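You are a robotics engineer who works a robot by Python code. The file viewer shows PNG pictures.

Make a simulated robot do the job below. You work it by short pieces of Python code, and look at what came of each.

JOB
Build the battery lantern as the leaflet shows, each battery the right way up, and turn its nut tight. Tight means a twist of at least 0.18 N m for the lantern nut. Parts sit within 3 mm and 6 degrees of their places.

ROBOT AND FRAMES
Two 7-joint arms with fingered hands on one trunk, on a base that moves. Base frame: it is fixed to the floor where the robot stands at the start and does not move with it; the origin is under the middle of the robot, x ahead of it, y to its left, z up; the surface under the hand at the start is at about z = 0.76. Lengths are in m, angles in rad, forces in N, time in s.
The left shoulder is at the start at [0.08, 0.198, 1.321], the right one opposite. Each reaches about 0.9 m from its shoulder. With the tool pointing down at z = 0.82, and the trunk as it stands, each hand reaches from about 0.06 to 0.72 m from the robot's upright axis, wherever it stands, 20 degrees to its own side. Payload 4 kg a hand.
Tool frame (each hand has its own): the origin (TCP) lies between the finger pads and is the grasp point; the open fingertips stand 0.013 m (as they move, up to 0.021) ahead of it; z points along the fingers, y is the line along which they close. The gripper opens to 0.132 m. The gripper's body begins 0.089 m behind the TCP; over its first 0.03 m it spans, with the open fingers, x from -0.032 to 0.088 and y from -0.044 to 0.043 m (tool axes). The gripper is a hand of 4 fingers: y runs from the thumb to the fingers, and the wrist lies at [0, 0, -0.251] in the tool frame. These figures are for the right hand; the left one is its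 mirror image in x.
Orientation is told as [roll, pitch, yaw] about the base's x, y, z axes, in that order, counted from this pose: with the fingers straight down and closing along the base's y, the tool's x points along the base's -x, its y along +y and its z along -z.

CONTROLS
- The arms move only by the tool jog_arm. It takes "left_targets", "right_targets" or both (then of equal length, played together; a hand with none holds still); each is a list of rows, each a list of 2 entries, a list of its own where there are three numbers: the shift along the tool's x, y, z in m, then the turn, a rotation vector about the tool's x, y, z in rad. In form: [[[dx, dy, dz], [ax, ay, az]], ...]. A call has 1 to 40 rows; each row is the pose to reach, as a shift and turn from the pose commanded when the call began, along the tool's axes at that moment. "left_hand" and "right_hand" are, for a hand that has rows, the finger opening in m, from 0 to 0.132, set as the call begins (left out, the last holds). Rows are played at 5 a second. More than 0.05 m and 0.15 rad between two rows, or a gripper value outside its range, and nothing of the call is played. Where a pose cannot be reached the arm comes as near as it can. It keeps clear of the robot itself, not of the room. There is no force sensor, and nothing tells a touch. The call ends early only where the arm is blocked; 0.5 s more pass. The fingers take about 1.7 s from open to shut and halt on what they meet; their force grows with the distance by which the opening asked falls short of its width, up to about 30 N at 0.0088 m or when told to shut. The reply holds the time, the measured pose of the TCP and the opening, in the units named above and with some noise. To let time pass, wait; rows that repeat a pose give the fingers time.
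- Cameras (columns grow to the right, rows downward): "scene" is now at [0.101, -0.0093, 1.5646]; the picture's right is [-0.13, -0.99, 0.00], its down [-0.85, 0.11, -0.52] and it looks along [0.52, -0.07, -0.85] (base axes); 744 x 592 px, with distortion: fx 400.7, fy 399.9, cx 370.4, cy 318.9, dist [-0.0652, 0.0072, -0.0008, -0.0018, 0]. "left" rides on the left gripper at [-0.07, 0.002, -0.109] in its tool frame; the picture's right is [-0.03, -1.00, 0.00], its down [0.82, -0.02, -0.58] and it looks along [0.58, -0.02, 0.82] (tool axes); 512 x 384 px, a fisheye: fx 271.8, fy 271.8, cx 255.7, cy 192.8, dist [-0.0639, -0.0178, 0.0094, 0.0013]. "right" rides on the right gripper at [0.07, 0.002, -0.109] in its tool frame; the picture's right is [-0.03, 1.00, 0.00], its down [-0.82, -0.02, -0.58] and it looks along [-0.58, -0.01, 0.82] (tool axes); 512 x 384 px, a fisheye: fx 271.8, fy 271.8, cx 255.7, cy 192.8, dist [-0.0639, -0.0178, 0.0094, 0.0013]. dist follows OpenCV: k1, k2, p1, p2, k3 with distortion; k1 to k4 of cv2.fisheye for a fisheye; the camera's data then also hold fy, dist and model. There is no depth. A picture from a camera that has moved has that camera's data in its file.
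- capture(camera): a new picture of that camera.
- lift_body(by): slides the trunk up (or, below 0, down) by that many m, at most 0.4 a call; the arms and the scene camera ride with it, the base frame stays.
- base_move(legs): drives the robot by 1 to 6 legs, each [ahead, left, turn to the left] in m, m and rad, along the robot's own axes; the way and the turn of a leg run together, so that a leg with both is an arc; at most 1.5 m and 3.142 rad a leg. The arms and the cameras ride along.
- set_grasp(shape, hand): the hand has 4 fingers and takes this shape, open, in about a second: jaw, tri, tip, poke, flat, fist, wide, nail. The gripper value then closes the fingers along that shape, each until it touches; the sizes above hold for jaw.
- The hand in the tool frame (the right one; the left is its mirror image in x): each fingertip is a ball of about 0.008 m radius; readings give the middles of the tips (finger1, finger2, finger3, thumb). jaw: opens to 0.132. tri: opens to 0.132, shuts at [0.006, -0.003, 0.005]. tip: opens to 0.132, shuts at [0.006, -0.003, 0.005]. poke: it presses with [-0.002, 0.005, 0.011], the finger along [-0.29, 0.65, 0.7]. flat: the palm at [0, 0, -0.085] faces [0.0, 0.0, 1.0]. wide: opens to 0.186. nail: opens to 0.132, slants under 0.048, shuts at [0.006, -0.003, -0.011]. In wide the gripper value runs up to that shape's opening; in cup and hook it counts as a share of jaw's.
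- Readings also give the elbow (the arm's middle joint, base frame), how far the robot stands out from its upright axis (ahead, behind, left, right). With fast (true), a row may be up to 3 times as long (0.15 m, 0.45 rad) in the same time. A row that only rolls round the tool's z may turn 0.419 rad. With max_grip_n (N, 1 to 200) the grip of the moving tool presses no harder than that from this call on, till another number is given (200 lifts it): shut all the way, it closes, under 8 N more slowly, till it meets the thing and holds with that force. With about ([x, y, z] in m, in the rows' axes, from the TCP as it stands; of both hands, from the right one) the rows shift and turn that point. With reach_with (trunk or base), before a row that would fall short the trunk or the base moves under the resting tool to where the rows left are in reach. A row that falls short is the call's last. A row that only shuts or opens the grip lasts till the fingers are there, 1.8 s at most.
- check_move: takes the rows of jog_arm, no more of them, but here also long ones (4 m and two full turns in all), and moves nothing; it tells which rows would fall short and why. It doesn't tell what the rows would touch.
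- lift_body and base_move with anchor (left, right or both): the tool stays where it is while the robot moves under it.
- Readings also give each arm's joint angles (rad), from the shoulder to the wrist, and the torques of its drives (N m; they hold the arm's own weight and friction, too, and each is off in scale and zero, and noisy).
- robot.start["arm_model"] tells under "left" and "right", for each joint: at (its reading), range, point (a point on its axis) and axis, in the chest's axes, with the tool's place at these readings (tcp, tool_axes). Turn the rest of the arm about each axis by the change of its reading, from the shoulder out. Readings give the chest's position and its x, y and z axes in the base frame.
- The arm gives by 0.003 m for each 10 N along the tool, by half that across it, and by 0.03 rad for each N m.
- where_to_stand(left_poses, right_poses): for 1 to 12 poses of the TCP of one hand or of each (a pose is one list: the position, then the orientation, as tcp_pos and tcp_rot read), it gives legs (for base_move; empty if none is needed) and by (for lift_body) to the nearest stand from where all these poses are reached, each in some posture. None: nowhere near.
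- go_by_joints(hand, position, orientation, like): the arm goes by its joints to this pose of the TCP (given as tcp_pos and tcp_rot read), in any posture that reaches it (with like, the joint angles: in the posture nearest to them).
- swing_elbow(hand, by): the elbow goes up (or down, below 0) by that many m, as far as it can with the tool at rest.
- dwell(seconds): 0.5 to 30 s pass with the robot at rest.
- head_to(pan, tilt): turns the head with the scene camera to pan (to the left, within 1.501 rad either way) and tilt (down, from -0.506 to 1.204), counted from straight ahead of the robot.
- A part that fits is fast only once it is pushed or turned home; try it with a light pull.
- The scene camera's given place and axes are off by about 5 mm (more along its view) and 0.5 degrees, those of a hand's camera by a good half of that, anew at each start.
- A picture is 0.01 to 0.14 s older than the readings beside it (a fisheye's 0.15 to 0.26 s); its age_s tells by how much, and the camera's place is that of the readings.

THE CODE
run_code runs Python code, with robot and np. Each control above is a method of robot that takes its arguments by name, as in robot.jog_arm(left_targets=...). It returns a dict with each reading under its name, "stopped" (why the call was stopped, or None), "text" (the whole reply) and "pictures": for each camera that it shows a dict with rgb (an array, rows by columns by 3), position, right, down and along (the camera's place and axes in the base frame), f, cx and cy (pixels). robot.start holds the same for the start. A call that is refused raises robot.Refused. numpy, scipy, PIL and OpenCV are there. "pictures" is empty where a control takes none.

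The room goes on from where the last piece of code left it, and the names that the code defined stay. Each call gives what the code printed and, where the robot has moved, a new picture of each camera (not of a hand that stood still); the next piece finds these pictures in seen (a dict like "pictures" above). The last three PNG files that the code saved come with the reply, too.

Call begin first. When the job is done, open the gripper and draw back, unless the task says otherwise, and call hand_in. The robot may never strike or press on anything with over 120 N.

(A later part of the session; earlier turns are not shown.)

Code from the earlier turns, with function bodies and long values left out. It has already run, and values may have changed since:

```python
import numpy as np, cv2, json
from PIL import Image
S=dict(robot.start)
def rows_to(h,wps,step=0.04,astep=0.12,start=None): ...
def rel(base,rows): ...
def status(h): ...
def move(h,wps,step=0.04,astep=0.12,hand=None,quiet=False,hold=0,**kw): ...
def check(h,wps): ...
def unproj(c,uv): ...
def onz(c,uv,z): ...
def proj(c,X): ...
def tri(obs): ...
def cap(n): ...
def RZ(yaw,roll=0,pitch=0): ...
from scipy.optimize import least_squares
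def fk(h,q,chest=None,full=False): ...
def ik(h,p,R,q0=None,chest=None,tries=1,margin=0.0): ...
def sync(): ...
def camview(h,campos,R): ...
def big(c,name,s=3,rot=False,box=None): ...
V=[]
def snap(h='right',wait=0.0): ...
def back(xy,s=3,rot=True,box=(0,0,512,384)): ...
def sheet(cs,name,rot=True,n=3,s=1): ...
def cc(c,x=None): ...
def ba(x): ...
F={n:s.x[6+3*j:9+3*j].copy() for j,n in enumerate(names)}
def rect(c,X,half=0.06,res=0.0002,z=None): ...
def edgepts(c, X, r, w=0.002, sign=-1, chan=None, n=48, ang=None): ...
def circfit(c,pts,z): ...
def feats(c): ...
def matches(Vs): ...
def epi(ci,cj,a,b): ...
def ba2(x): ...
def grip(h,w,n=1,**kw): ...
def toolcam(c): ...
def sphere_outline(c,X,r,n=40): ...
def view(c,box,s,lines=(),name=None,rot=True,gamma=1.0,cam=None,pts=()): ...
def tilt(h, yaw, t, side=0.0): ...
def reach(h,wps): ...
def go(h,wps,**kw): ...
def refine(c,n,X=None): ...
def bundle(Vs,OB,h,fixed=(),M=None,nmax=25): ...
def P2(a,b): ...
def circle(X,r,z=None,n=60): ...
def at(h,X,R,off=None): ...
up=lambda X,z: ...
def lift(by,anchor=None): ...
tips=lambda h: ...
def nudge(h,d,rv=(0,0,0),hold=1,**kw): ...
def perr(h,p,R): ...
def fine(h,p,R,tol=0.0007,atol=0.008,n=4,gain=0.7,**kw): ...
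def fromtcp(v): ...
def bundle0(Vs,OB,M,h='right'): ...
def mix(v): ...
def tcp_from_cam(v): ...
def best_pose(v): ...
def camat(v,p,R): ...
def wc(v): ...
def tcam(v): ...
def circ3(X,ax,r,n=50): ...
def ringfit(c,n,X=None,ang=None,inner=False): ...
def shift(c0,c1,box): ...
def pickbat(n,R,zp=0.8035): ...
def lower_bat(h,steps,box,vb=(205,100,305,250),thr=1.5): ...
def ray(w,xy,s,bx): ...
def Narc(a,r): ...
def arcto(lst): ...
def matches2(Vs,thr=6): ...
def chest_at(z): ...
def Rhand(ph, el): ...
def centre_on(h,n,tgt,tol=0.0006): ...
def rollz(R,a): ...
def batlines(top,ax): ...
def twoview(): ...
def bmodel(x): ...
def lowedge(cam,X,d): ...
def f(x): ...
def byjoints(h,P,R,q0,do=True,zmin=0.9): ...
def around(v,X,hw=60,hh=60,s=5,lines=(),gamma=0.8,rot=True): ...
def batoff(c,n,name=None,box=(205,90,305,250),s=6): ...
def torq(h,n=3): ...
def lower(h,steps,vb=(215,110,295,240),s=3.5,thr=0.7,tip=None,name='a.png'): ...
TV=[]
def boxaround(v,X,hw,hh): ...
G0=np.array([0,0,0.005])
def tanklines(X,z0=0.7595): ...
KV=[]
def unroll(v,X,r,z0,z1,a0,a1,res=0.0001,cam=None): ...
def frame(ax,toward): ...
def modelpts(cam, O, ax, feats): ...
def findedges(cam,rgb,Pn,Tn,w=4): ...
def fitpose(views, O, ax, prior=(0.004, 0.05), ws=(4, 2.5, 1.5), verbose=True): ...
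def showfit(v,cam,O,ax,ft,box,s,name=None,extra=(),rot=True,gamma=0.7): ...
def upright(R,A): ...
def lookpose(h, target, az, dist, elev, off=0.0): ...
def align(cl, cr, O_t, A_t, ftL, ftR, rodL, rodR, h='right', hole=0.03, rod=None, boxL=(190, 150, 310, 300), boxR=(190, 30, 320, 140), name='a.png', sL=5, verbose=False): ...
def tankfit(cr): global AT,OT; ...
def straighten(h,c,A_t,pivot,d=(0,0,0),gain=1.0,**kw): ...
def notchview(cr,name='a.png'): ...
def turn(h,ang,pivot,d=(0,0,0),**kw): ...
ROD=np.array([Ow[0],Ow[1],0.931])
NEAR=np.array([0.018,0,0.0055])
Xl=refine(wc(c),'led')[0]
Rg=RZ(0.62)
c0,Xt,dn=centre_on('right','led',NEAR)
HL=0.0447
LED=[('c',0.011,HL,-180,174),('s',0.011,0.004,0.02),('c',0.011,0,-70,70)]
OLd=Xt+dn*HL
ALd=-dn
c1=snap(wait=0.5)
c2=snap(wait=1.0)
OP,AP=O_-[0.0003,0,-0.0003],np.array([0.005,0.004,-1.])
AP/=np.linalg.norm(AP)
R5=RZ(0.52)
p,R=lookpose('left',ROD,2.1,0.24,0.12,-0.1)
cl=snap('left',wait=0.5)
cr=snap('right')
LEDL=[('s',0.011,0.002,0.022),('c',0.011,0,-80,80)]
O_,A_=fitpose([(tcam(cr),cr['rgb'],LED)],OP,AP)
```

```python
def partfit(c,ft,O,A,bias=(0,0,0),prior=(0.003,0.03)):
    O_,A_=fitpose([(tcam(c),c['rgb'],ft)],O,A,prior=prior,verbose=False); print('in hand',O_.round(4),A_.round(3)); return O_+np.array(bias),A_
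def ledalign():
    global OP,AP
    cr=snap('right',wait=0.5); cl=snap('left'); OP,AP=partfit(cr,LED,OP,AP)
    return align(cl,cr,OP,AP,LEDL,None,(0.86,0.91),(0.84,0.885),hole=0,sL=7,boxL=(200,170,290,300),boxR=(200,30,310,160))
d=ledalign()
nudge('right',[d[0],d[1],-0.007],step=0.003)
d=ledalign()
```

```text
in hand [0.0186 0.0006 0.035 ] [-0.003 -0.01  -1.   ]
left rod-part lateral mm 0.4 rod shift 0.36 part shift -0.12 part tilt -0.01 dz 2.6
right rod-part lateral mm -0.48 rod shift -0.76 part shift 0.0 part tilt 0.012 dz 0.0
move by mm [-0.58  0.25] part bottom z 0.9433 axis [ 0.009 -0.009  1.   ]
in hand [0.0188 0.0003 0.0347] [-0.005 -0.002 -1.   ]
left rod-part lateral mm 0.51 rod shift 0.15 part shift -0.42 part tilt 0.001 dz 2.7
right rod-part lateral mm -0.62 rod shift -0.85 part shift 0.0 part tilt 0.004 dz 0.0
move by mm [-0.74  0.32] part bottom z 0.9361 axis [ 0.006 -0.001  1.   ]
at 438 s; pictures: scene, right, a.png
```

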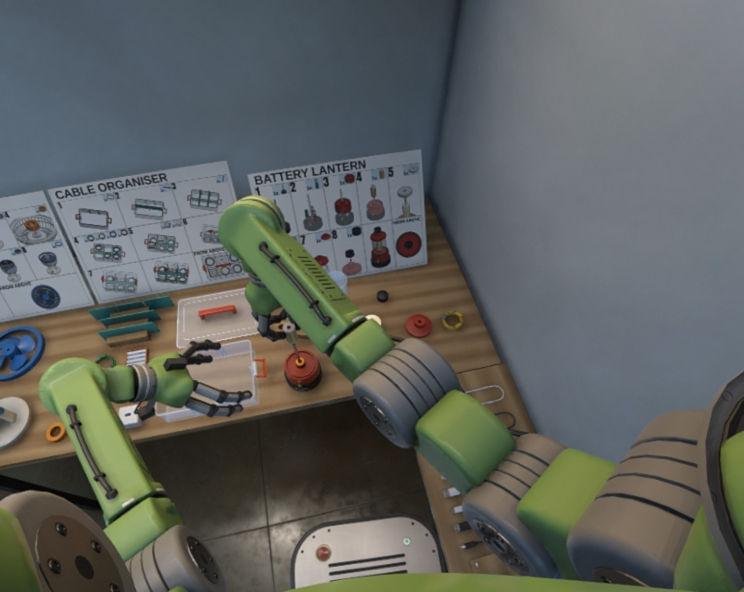

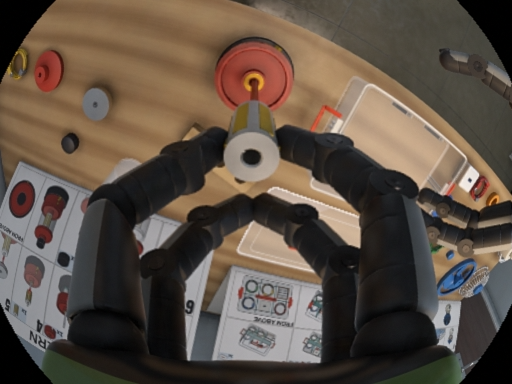

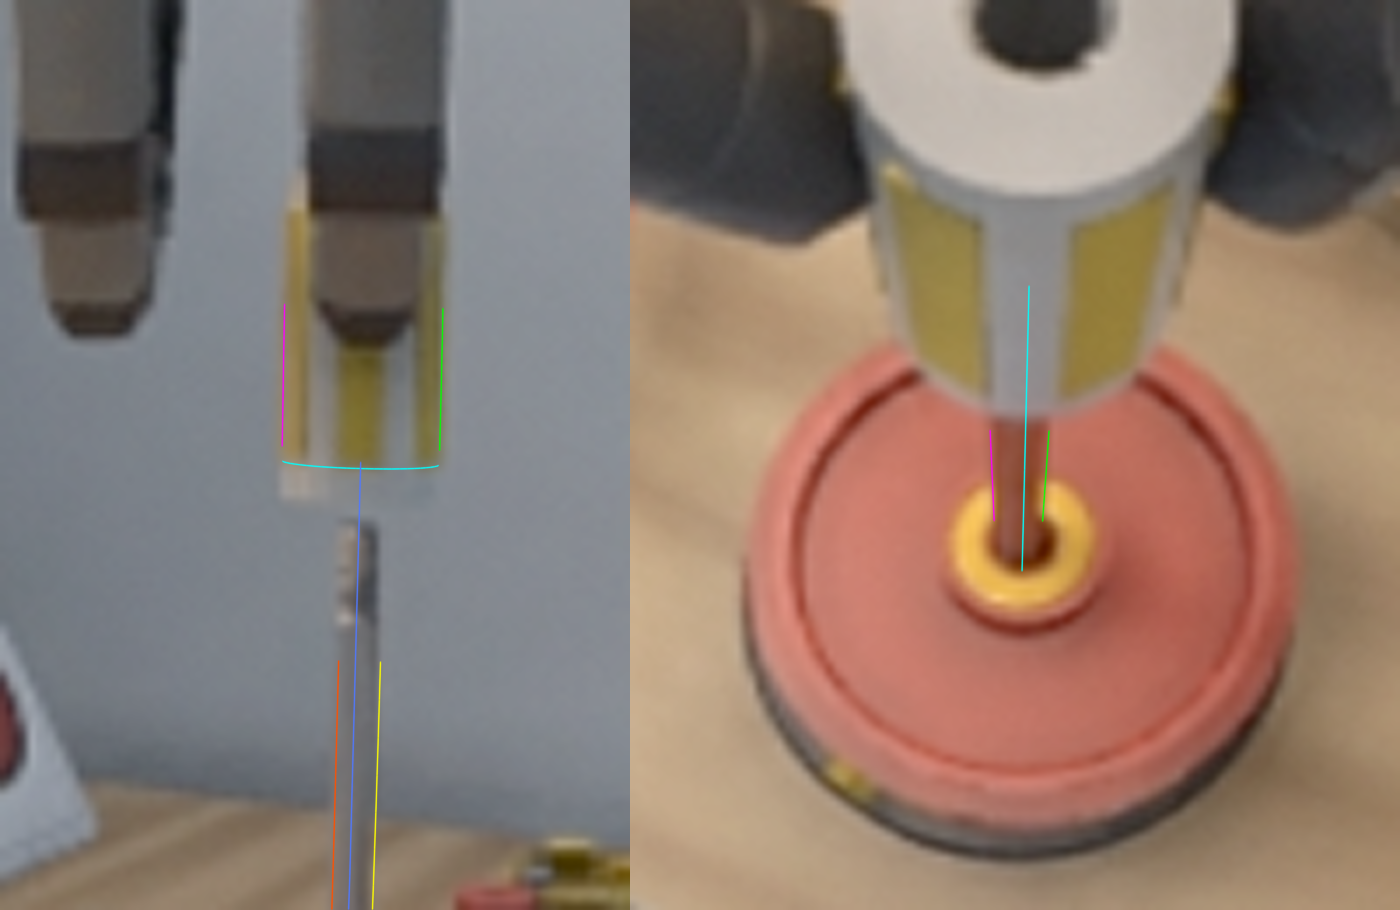

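```python
hit=lower('right',[(-0.0003,0.0004,-0.002)]+[(0,0,-0.002)]*3+[(0,0,-0.004)]*3,vb=(200,40,310,200),s=2.5,tip=OP,thr=0.6,name='b.png')
cl=snap('left'); view(cl,(190,100,300,290),5,name='a.png',gamma=0.7);
```

```text
[0.4986 0.0978 0.9346] dT [-0.06 -0.06 -0.04 -0.01 -0.01 -0.01  0.  ] (array([ 1.5, -0.7, -0.4]), array([ 3.,  2., -3.]))
[0.4982 0.0987 0.9328] dT [-0.13 -0.06 -0.07 -0.05 -0.02  0.02  0.02] (array([ 0.4, -0.1,  0.1]), array([ 3.,  1., -3.]))
[0.4991 0.0992 0.93  ] dT [-0.13  0.08 -0.1  -0.06 -0.03 -0.01 -0.01] (array([ 1.2,  0.5, -0.6]), array([ 3.,  1., -3.]))
[0.4986 0.0984 0.9278] dT [-0.15 -0.21 -0.08  0.05  0.02 -0.02  0.02] (array([ 1.9, -0.8, -0.9]), array([ 3.,  1., -3.]))
[0.5003 0.0988 0.9245] dT [-0.14  0.05 -0.1  -0.01 -0.01  0.01  0.  ] (array([ 1.7, -0.8, -0.3]), array([ 3.,  2., -1.]))
[0.4993 0.099  0.9202] dT [-0.02  0.   -0.02  0.01  0.02  0.01  0.  ] (array([ 1.9, -0. , -0.9]), array([3., 3., 1.]))
[0.4987 0.0984 0.9162] dT [ 0.01 -0.11 -0.12 -0.01 -0.01 -0.02 -0.02] (array([ 1.3, -0.8, -0.4]), array([3., 1., 0.]))
at 447 s; pictures: scene, right, b.png, a.png
```

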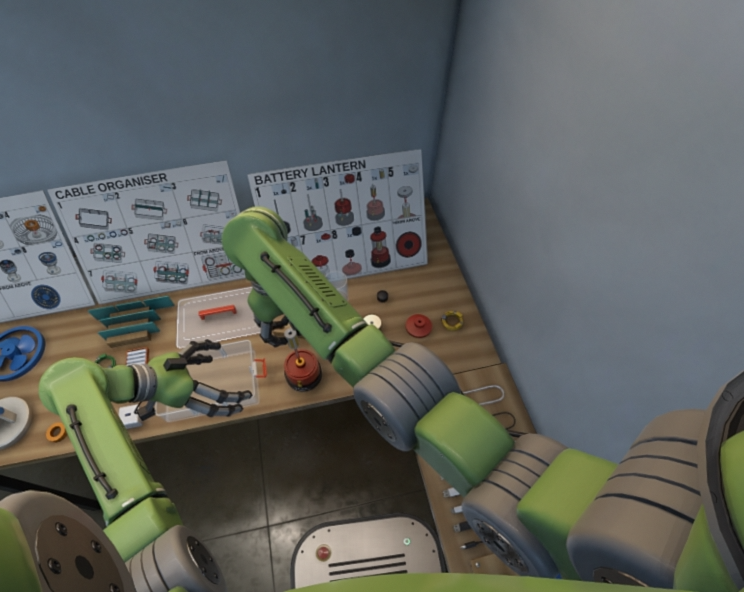

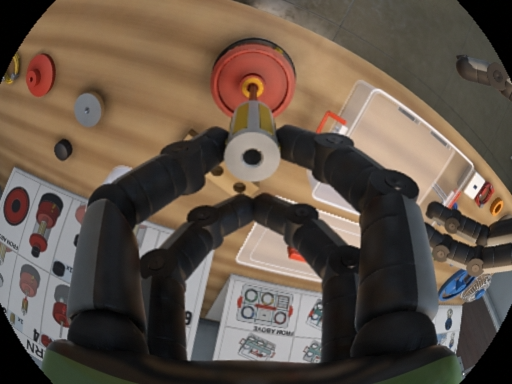

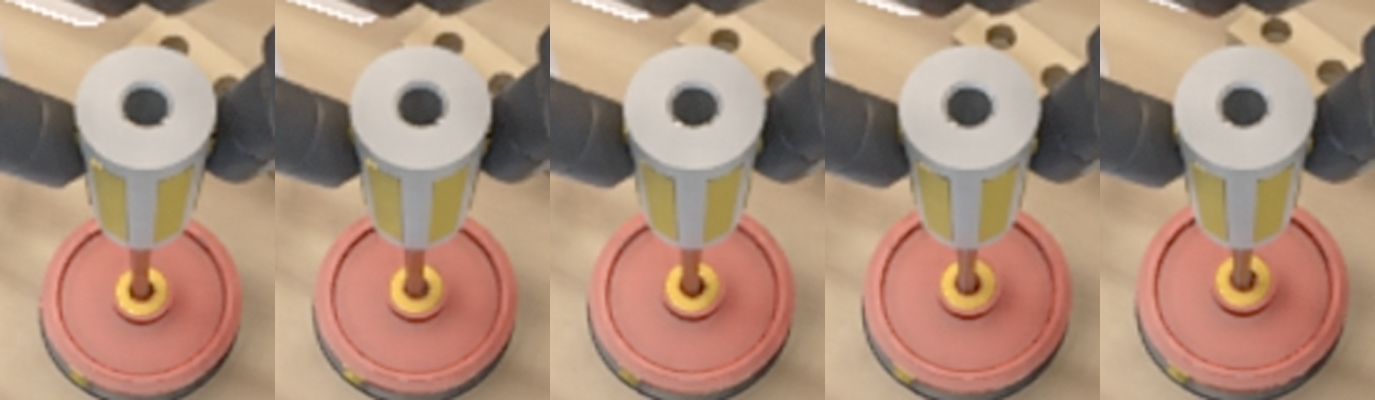

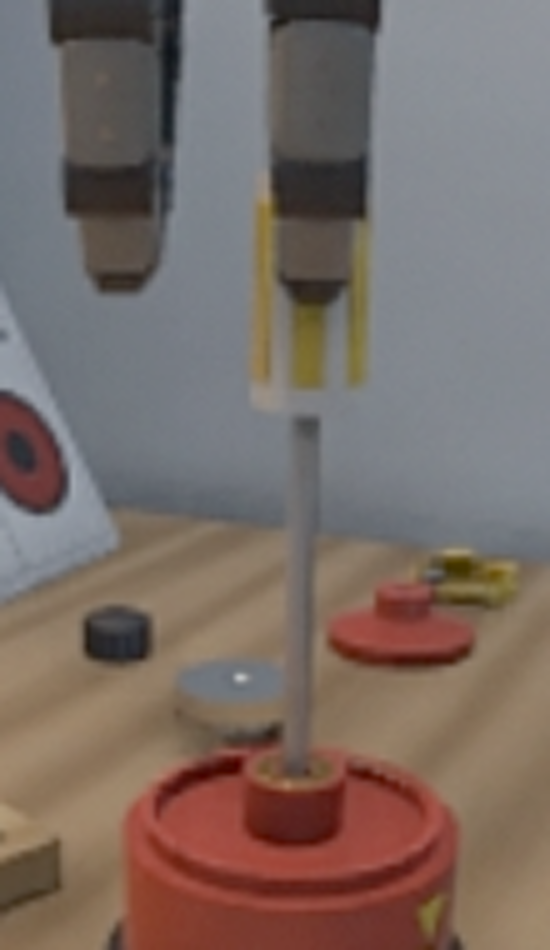

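```python
hit=lower('right',[(0,0,-0.018)]*4+[(0,0,-0.005)]+[(0,0,-0.002)]*4,vb=(200,40,310,260),s=2.3,tip=OP,thr=0.6,name='b.png')
cl=snap('left'); i1=view(cl,(190,60,300,250),5,gamma=0.7)
pb,Rb=best_pose(V[-2]); zb=(pb+Rb@OP)[2]
if zb<0.839:
    grip('right',0.036,3)
    nudge('right',[0,0,0.085],step=0.02)
    cl=snap('left',wait=0.5); Image.fromarray(np.hstack([i1,view(cl,(190,60,300,250),5,gamma=0.7)])).save('a.png')
```

```text
[0.4984 0.1006 0.8988] dT [-0.13 -0.22  0.09 -0.    0.1   0.01  0.02] (array([ 1.3,  0.9, -0.6]), array([ 3.,  1., -2.]))
[0.4979 0.0992 0.8797] dT [-0.07 -0.16  0.01  0.04  0.03  0.    0.  ] (array([ 0.5,  0.4, -1.3]), array([ 3.,  1., -3.]))
[0.4992 0.1005 0.863 ] dT [-0.12  0.26 -0.45  0.07 -0.02  0.02  0.02] (array([ 2.6,  0.9, -0.1]), array([ 3.,  1., -3.]))
[0.499  0.0991 0.8443] dT [-0.19  0.18 -0.21 -0.28  0.02  0.01 -0.02] (array([ 1. ,  0.5, -1.8]), array([ 3.,  1., -3.]))
[0.499  0.0995 0.8394] dT [-0.12  0.14 -0.29  0.04  0.02  0.02  0.02] (array([ 1.2,  1.3, -0.8]), array([ 3.,  2., -2.]))
[0.5    0.0991 0.8372] dT [ 0.01  0.54 -0.32 -0.    0.03  0.01 -0.01] (array([ 3.2, -0.3, -1. ]), array([ 3.,  1., -0.]))
[0.4985 0.0996 0.8358] dT [-0.08 -1.24 -1.31 -0.51  0.08  0.    0.02] (array([2.3, 1. , 0.6]), array([ 2.,  3., -0.]))
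CONTACT
grip right 0.036 -> 0.0381 [[0.0172, 0.0259, 0.0049], [-0.0176, 0.0254, 0.0049], [-0.018, -0.0247, 0.0051], [0.0183, -0.0258, 0.0051]] None
at 464 s; pictures: scene, right, b.png, a.png
```

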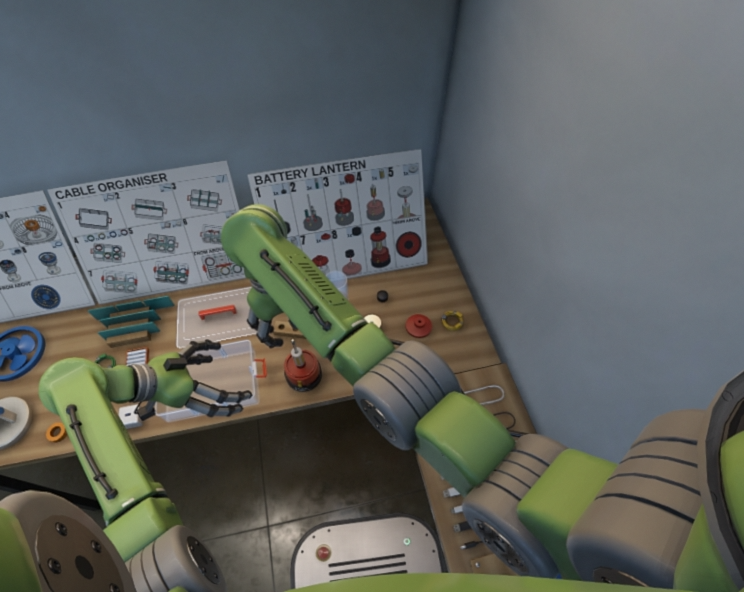

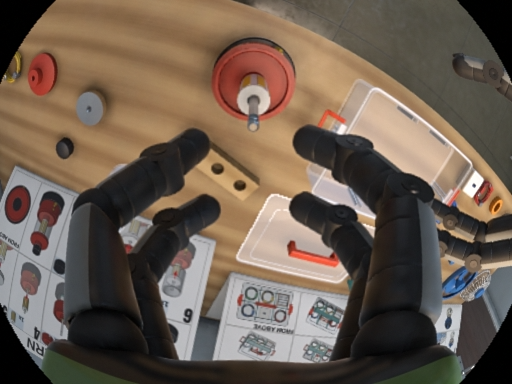

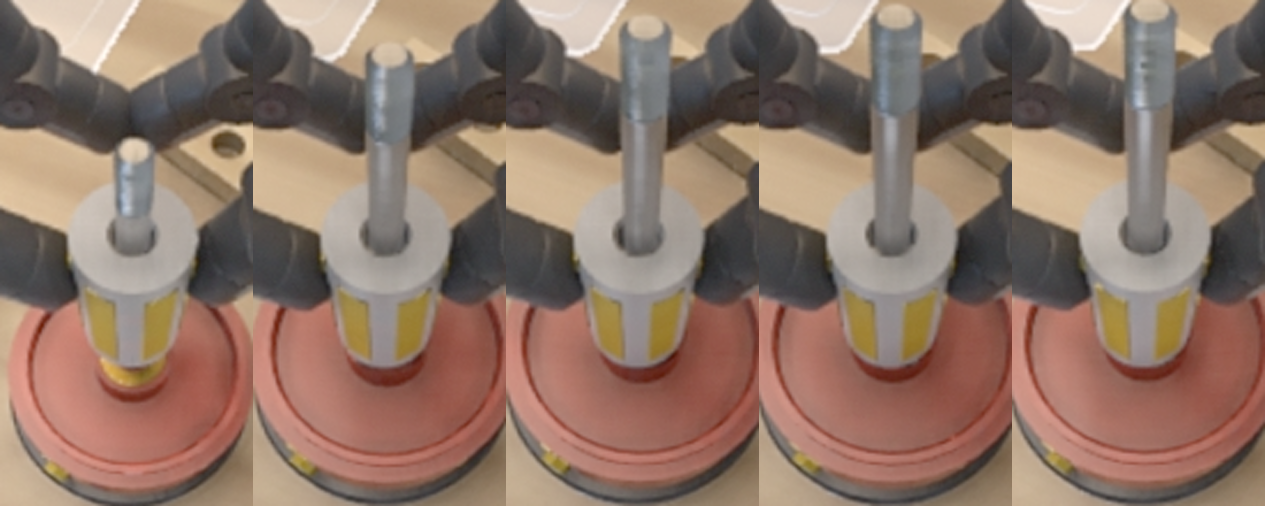

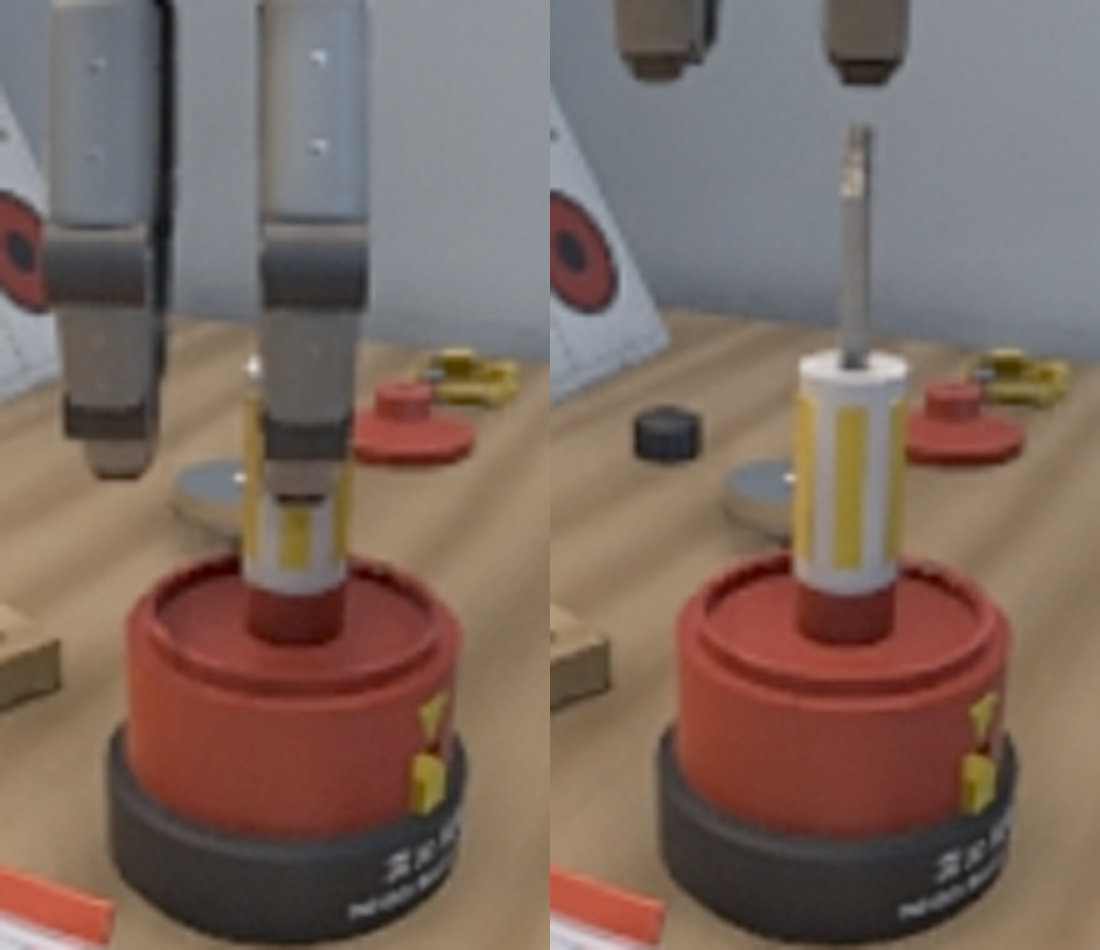

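```python
go('right',[([0.53,0.02,0.96],RZ(0.4))],hand=0.11)
PV=[]
for p,R in [([0.57,-0.06,0.83],tilt('right',0.0,0.7)),([0.60,-0.12,0.85],tilt('right',-0.3,0.45)),([0.63,-0.08,0.88],tilt('right',0.6,0.35))]:
    go('right',[(p,R)]); PV.append(snap(wait=0.5))
Image.fromarray(np.vstack([np.hstack([around(v,up(F['refl'],0.77),50,40,5,gamma=0.7) for v in PV]),np.hstack([around(v,[0.69,-0.116,0.77],25,20,10,gamma=0.5) for v in PV])])).save('a.png')
sheet(PV,'b.png')
```

```text
right pos [0.5326 0.0191 0.9583] rot [ 0.006 -0.005  0.402] w 0.0991 q [-0.445, 0.148, 1.019, 0.644, 0.827, -2.271, -0.705] t 464.6
   err mm [ 2.6 -0.9 -1.7] ang 0.008
right pos [ 0.5705 -0.0612  0.8301] rot [ 0.005 -0.693 -0.005] w 0.1074 q [-0.391, -0.271, 0.656, 1.154, -0.03, -1.058, -0.778] t 466.5
   err mm [ 0.5 -1.2  0.1] ang 0.008
right pos [ 0.6012 -0.1202  0.8482] rot [ 0.003 -0.448 -0.305] w 0.1074 q [-0.255, -0.063, 0.735, 0.948, 0.182, -1.47, -0.553] t 468.4
   err mm [ 1.2 -0.2 -1.8] ang 0.005
right pos [ 0.6314 -0.0802  0.8795] rot [ 0.004 -0.349  0.599] w 0.1074 q [-0.14, 0.152, 0.696, 0.817, 0.642, -1.614, -1.562] t 470.8
   err mm [ 1.4 -0.2 -0.5] ang 0.004
at 471 s; pictures: scene, right, a.png, b.png
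```

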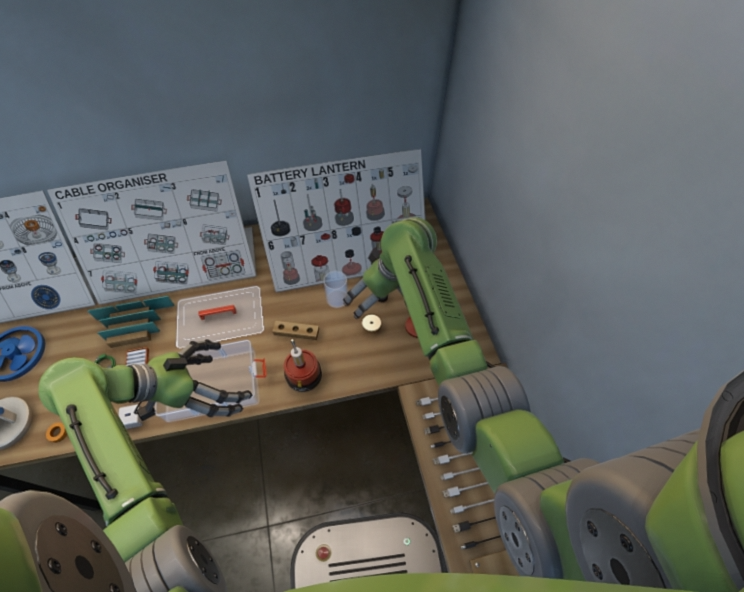

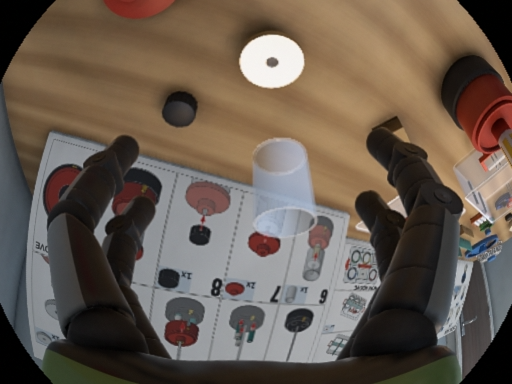

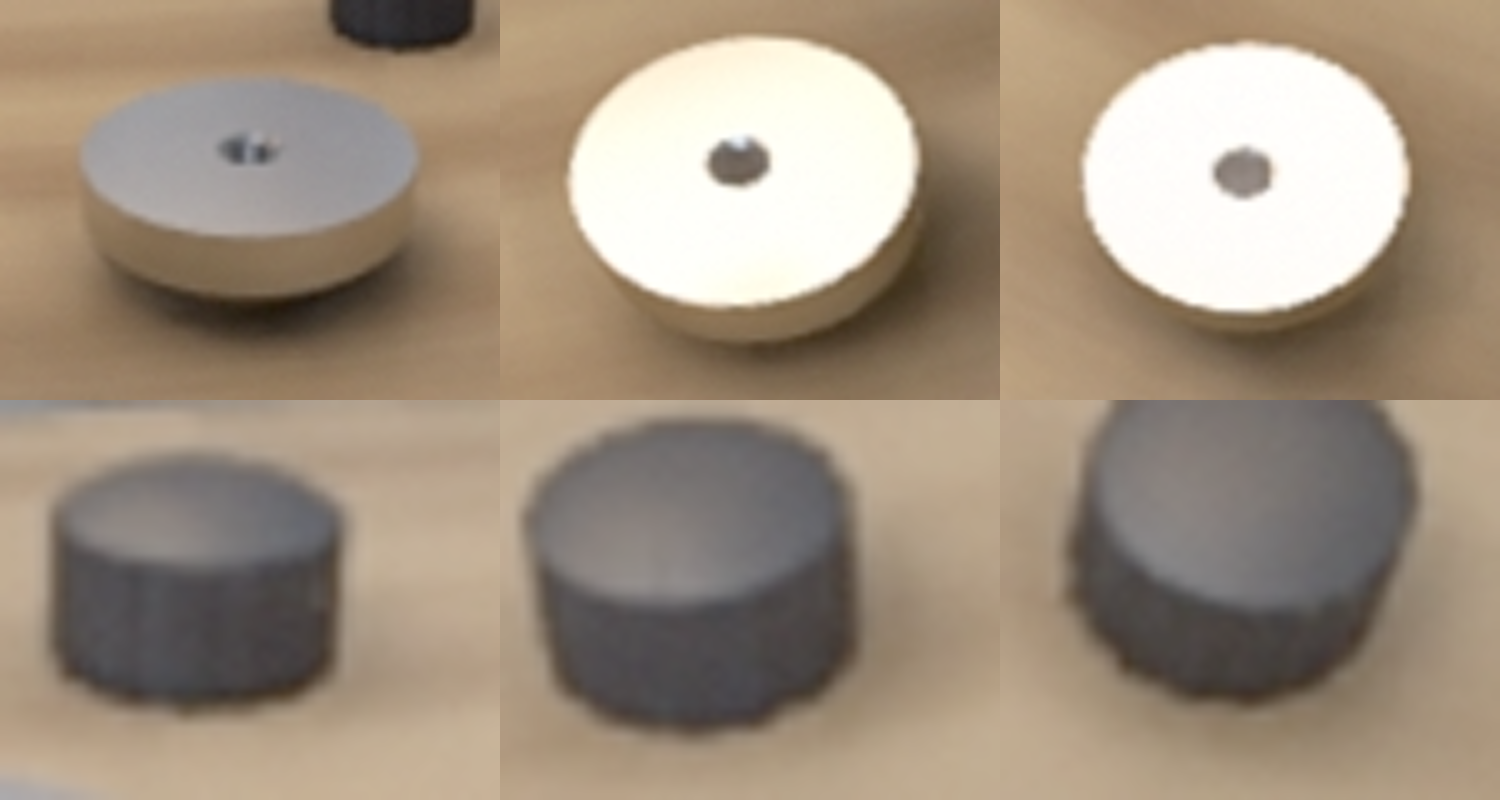

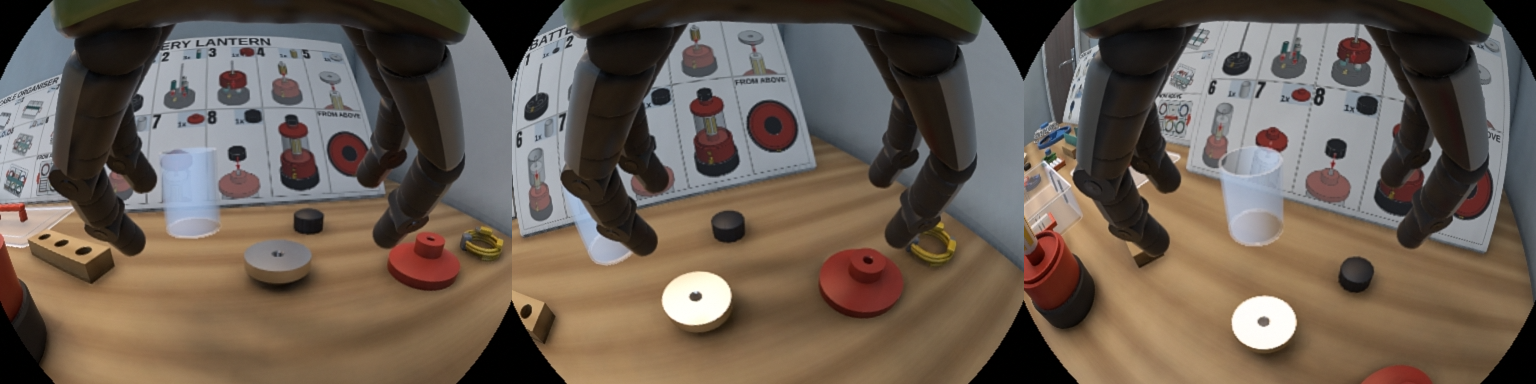

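```python
ZT=0.7595
def fitdims(vs,ftf,x0,ws=(5,3,2),show=None,hw=50,hh=50,s=5,gamma=0.6):
    x=np.array(x0,float); cams=[wc(v) for v in vs]; Z=np.array([0,0,1.])
    for w in ws:
        E=[findedges(c,v['rgb'],*modelpts(c,np.r_[x[:2],ZT],Z,ftf(x[2:]))[:2],w) for c,v in zip(cams,vs)]
        def f(y): return np.r_[np.concatenate([(((proj(c,modelpts(c,np.r_[y[:2],ZT],Z,ftf(y[2:]))[0])-e)*n).sum(1))[ok] for c,(e,n,ok) in zip(cams,E)])/0.7,(y-x0)/0.004]
        x=least_squares(f,x,loss='soft_l1',x_scale=0.001).x
    print(x.round(4))
    return x,np.hstack([showfit(v,c,np.r_[x[:2],ZT],Z,ftf(x[2:]),boxaround(v,np.r_[x[:2],ZT+x[3]/2],hw,hh),s,gamma=gamma) for c,v in zip(cams,vs)])
fR=lambda d:[('c',d[0],d[1],-180,174),('c',d[0],d[2],-60,60)]
xR,i1=fitdims(PV,fR,[0.6153,-0.0739,0.023,0.017,0.008],hh=35)
Xn,e=tri([(wc(v),back(a,10,True,boxaround(v,[0.69,-0.116,0.77],25,20))) for v,a in zip(PV,[(198,110),(190,110),(250,90)])]); print(Xn,e)
fN=lambda d:[('s',d[0],0.002,d[1]-0.003),('c',d[0],0,-60,60),('c',d[0],d[1],110,250)]
xN,i2=fitdims(PV,fN,[Xn[0],Xn[1],0.0135,0.016],hw=25,hh=20,s=10)
fG=lambda d:[('c',d[0],d[1],-180,174),('c',d[0],0,-80,80),('s',d[0],0.005,d[1]-0.005)]
xG,i3=fitdims([PV[0],PV[2],KV[0]],fG,[0.713,0.002,0.0285,0.07],hh=65)
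Image.fromarray(np.vstack([i1,i2,i3])).save('a.png')
fC=lambda d:[('c',d[0],0,-80,80),('c',d[0],d[1],-70,70),('c',d[2],d[3],-90,90),('c',d[2],d[4],-70,70),('s',d[2],d[4]+0.002,d[3]-0.002)]
xC,i4=fitdims([PV[0],PV[1],TV[0]],fC,[0.601,-0.193,0.034,0.006,0.013,0.023,0.012],hh=45)
Image.fromarray(i4).save('b.png')
```

```text
[ 0.6156 -0.0741  0.023   0.018   0.009 ]
[ 0.69533265 -0.11251356  0.77621675] [array([-0.6, -0.3]), array([0.6, 0.3]), array([ 0.1, -0. ])]
[ 0.6985 -0.1127  0.0144  0.0156]
[0.7103 0.0046 0.0289 0.0736]
[ 0.5998 -0.1907  0.0324  0.0076  0.0129  0.0258  0.0151]
at 471 s; pictures: a.png, b.png
```

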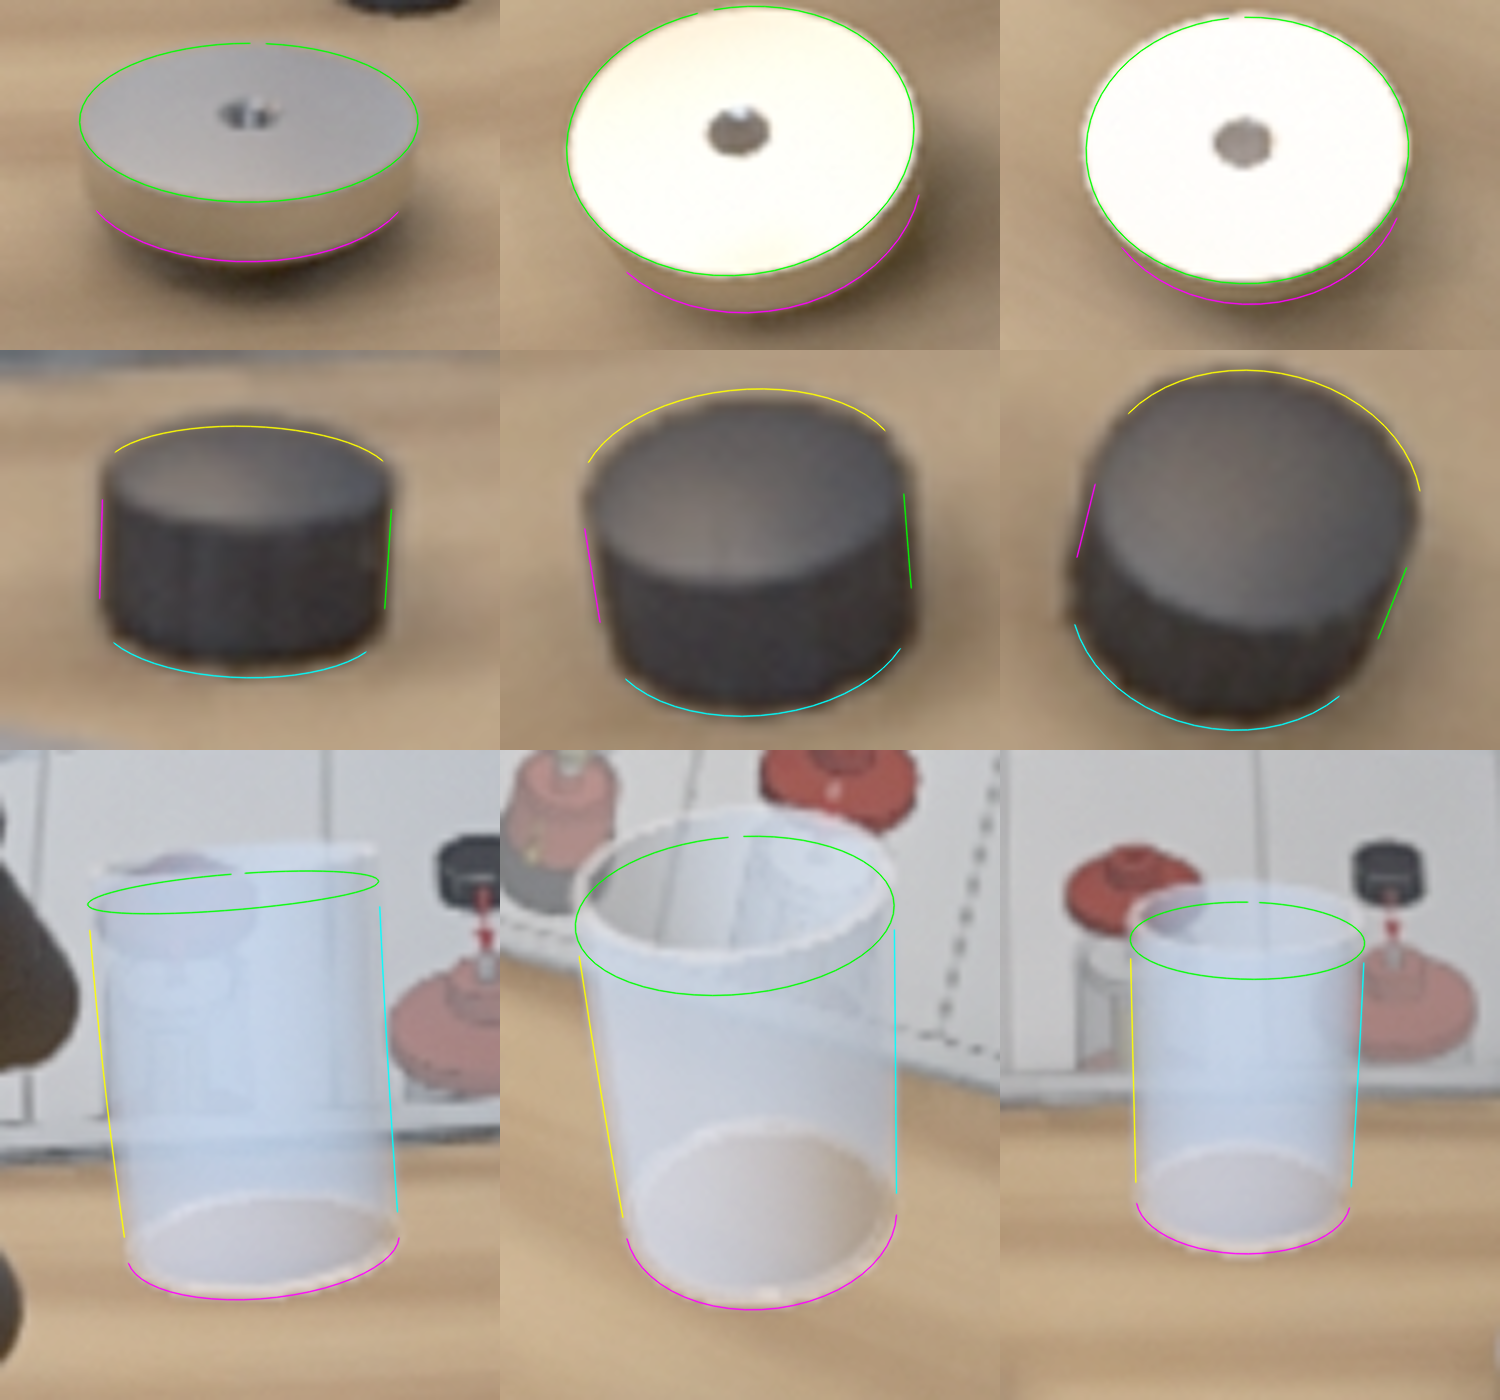

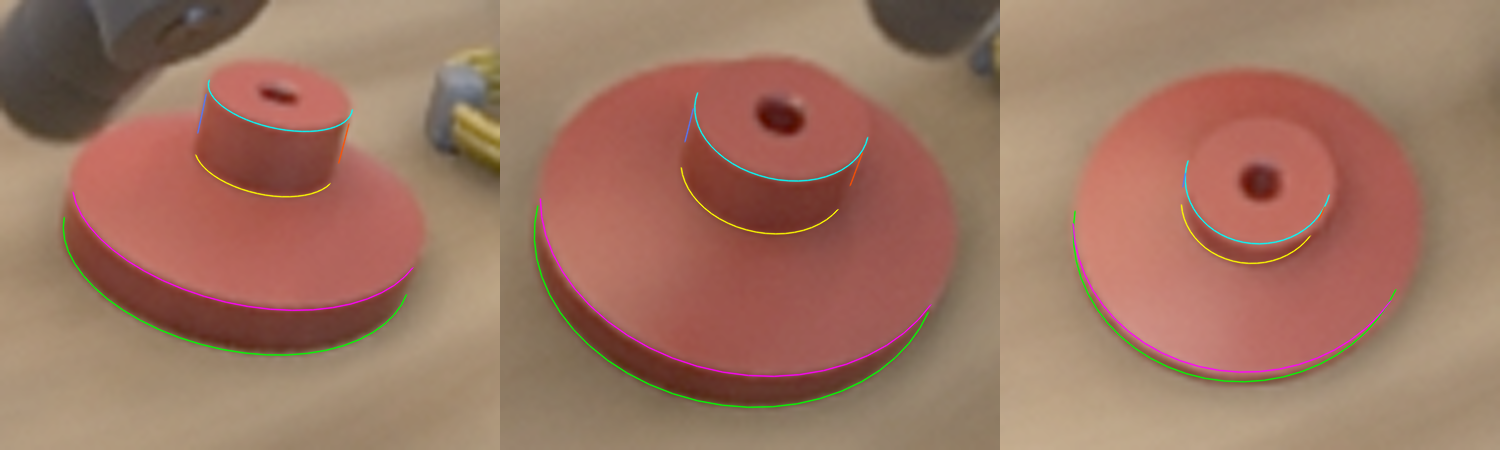

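```python
import inspect
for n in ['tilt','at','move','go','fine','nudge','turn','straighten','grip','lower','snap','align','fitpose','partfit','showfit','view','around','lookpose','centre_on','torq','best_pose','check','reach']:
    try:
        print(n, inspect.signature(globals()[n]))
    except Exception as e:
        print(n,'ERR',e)
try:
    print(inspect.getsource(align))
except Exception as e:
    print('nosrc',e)
print(ROD, ZT)
status()
print(xR,xN,xG,xC)
```

```text
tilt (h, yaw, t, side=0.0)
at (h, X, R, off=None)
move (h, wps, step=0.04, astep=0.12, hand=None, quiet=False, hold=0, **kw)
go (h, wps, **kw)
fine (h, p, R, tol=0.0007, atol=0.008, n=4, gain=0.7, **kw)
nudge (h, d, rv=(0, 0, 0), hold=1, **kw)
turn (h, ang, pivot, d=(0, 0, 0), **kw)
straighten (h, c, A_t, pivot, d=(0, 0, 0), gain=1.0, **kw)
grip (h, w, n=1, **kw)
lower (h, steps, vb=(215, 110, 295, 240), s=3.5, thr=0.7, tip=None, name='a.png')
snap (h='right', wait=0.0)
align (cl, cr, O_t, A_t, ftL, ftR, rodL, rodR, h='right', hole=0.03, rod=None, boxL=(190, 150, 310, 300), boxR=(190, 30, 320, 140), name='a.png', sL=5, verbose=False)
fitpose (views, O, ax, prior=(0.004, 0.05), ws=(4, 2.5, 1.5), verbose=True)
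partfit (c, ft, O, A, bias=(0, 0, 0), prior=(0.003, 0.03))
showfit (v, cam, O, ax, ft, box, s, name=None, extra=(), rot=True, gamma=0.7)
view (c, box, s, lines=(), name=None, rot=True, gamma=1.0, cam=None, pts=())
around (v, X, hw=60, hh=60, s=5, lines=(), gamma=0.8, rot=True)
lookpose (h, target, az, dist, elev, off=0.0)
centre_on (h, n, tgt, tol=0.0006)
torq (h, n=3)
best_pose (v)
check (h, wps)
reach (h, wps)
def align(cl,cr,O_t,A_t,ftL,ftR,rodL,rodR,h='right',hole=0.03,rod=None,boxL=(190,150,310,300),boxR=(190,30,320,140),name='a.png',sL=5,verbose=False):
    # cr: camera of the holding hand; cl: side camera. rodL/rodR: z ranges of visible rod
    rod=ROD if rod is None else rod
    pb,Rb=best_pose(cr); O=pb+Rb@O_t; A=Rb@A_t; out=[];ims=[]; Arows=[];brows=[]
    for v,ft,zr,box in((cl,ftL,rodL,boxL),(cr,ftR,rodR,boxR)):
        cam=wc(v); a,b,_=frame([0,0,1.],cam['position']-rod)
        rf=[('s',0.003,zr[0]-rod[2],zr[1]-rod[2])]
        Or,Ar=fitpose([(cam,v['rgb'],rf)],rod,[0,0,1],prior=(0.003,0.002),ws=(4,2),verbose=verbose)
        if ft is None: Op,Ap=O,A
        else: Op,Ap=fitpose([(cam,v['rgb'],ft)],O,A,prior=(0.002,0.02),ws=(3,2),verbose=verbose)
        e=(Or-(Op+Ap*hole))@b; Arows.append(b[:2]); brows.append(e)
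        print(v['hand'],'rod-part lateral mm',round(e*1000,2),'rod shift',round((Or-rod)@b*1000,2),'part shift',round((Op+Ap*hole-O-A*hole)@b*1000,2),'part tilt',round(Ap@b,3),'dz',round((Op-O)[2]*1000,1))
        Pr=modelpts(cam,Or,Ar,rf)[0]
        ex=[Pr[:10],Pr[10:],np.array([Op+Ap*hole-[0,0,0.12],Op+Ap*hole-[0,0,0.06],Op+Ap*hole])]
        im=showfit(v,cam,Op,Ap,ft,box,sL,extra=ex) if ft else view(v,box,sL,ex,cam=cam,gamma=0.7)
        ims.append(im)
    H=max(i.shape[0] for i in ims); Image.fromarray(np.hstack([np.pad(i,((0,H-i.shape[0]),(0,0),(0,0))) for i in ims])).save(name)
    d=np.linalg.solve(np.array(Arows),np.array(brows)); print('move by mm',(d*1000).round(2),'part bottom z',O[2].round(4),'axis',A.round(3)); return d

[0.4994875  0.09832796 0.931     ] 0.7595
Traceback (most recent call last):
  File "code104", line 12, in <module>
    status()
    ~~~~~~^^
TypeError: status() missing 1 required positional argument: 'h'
at 471 s; pictures: none, as the robot has not moved
```

```python
c=snap('scene'); Image.fromarray(cv2.resize(c['rgb'],None,fx=1.5,fy=1.5,interpolation=cv2.INTER_CUBIC)).save('s.png')
cr=snap('right'); cl=snap('left')
Image.fromarray(np.hstack([view(cl,(0,0,512,384),1.5),view(cr,(0,0,512,384),1.5)])).save('a.png')
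status('left');status('right')
```

```text
left pos [0.4393 0.2299 0.9243] rot [0.    0.735 2.099] w 0.1104 q [0.578, -0.726, 1.374, 0.967, 1.401, -2.005, -2.487] t 471.3
right pos [ 0.631  -0.0805  0.8796] rot [ 0.004 -0.352  0.599] w 0.1074 q [-0.14, 0.152, 0.696, 0.817, 0.641, -1.613, -1.56] t 471.3
at 471 s; pictures: s.png, a.png
```

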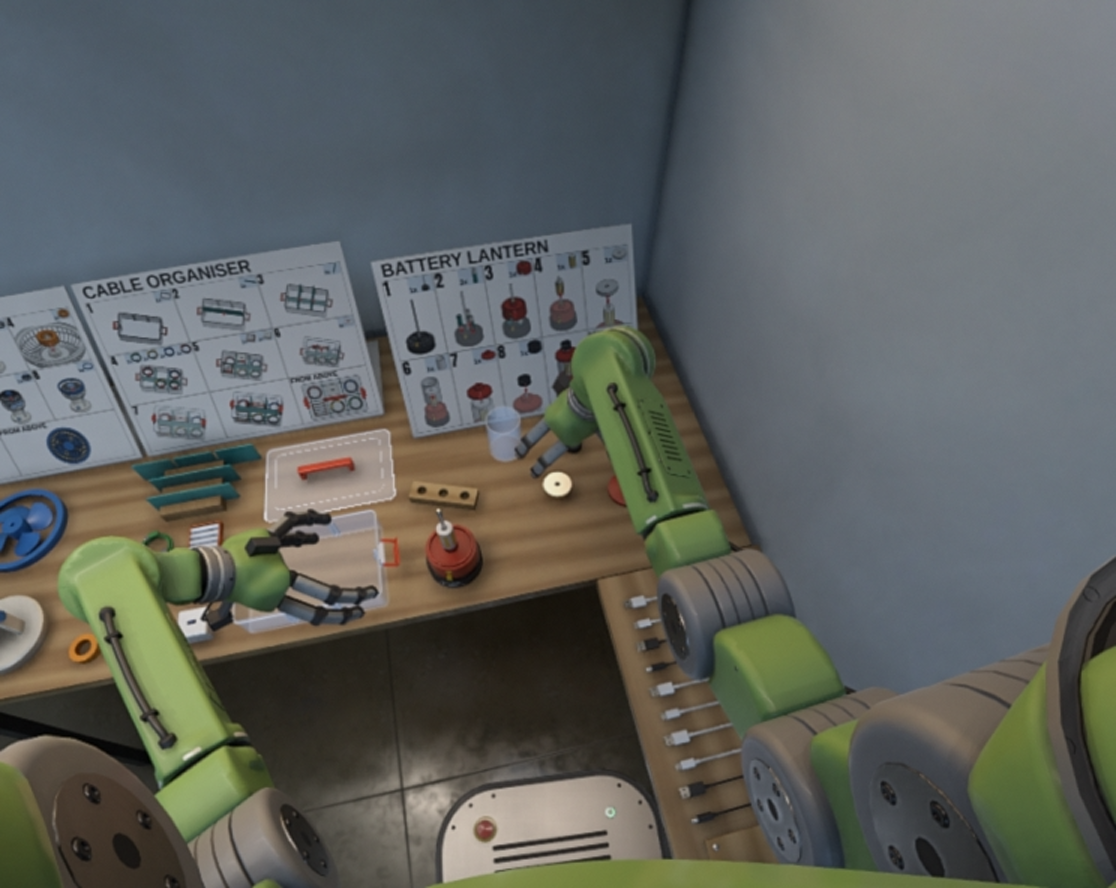

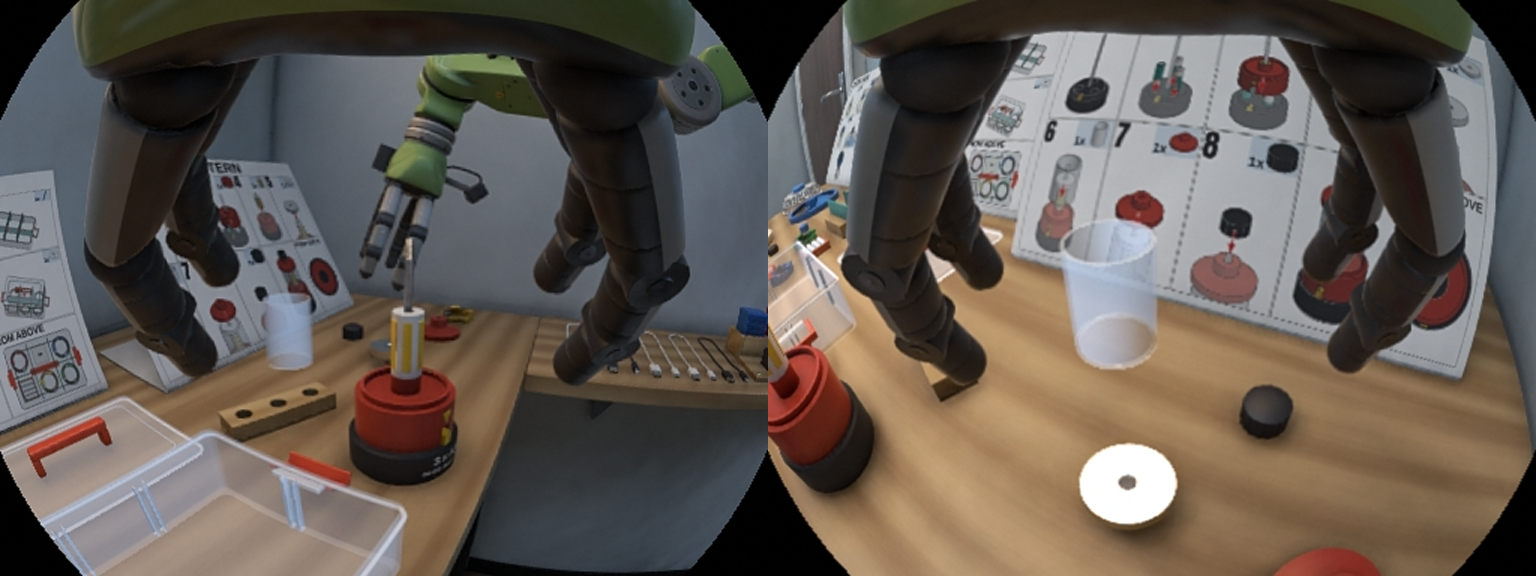

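```python
Rv=tilt('right',0.52,0.0)
XR=np.array([xR[0],xR[1],0.773])
go('right',[at('right',XR+[0,0,0.09],Rv,G0)],hand=0.062)
fine('right',*at('right',XR+[0,0,0.025],Rv,G0))
c=snap('right',0.5); pb,Rb=best_pose(c)
ftR=fR(xR[2:]); print(ftR)
O_,A_=fitpose([(wc(c),c['rgb'],ftR)],np.r_[xR[:2],ZT],[0,0,1],prior=((0.003,0.003,0.0005),0.003))
print(O_,A_,Rb.T@(O_-pb), pb+Rb@G0)
showfit(c,wc(c),O_,A_,ftR,(156,0,356,200),4,'a.png')
print(tips('right'))
```

```text
right pos [ 0.6162 -0.0743  0.8666] rot [0.003 0.002 0.518] w 0.0665 q [-0.223, 0.513, 0.539, 0.452, 0.574, -1.82, -1.293] t 472.5
   err mm [ 0.6 -0.2 -1.4] ang 0.004
right fine err [ 1.2 -0.4  0.7] [ 3.  1. -2.] q [-0.223, 0.688, 0.246, 0.368, 0.459, -1.55, -1.41] n 3
[('c', np.float64(0.023049195738345674), np.float64(0.017954378085518904), -180, 174), ('c', np.float64(0.023049195738345674), np.float64(0.008968587893919557), -60, 60)]
res [(0, 59, 0.06), (1, 16, -0.23)] mad 0.13
[ 0.61477694 -0.07395079  0.75904323] [6.95910947e-05 2.77931958e-04 9.99999959e-01] [0.00025508 0.00117568 0.0448136 ] [ 0.61562912 -0.07493361  0.79885376]
[array([ 0.58141944, -0.04962691,  0.79821732]), array([ 0.61315579, -0.03200151,  0.79851612]), array([ 0.65172774, -0.09968238,  0.79858242]), array([ 0.61906107, -0.11749303,  0.79838452])]
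at 477 s; pictures: scene, right, a.png
```

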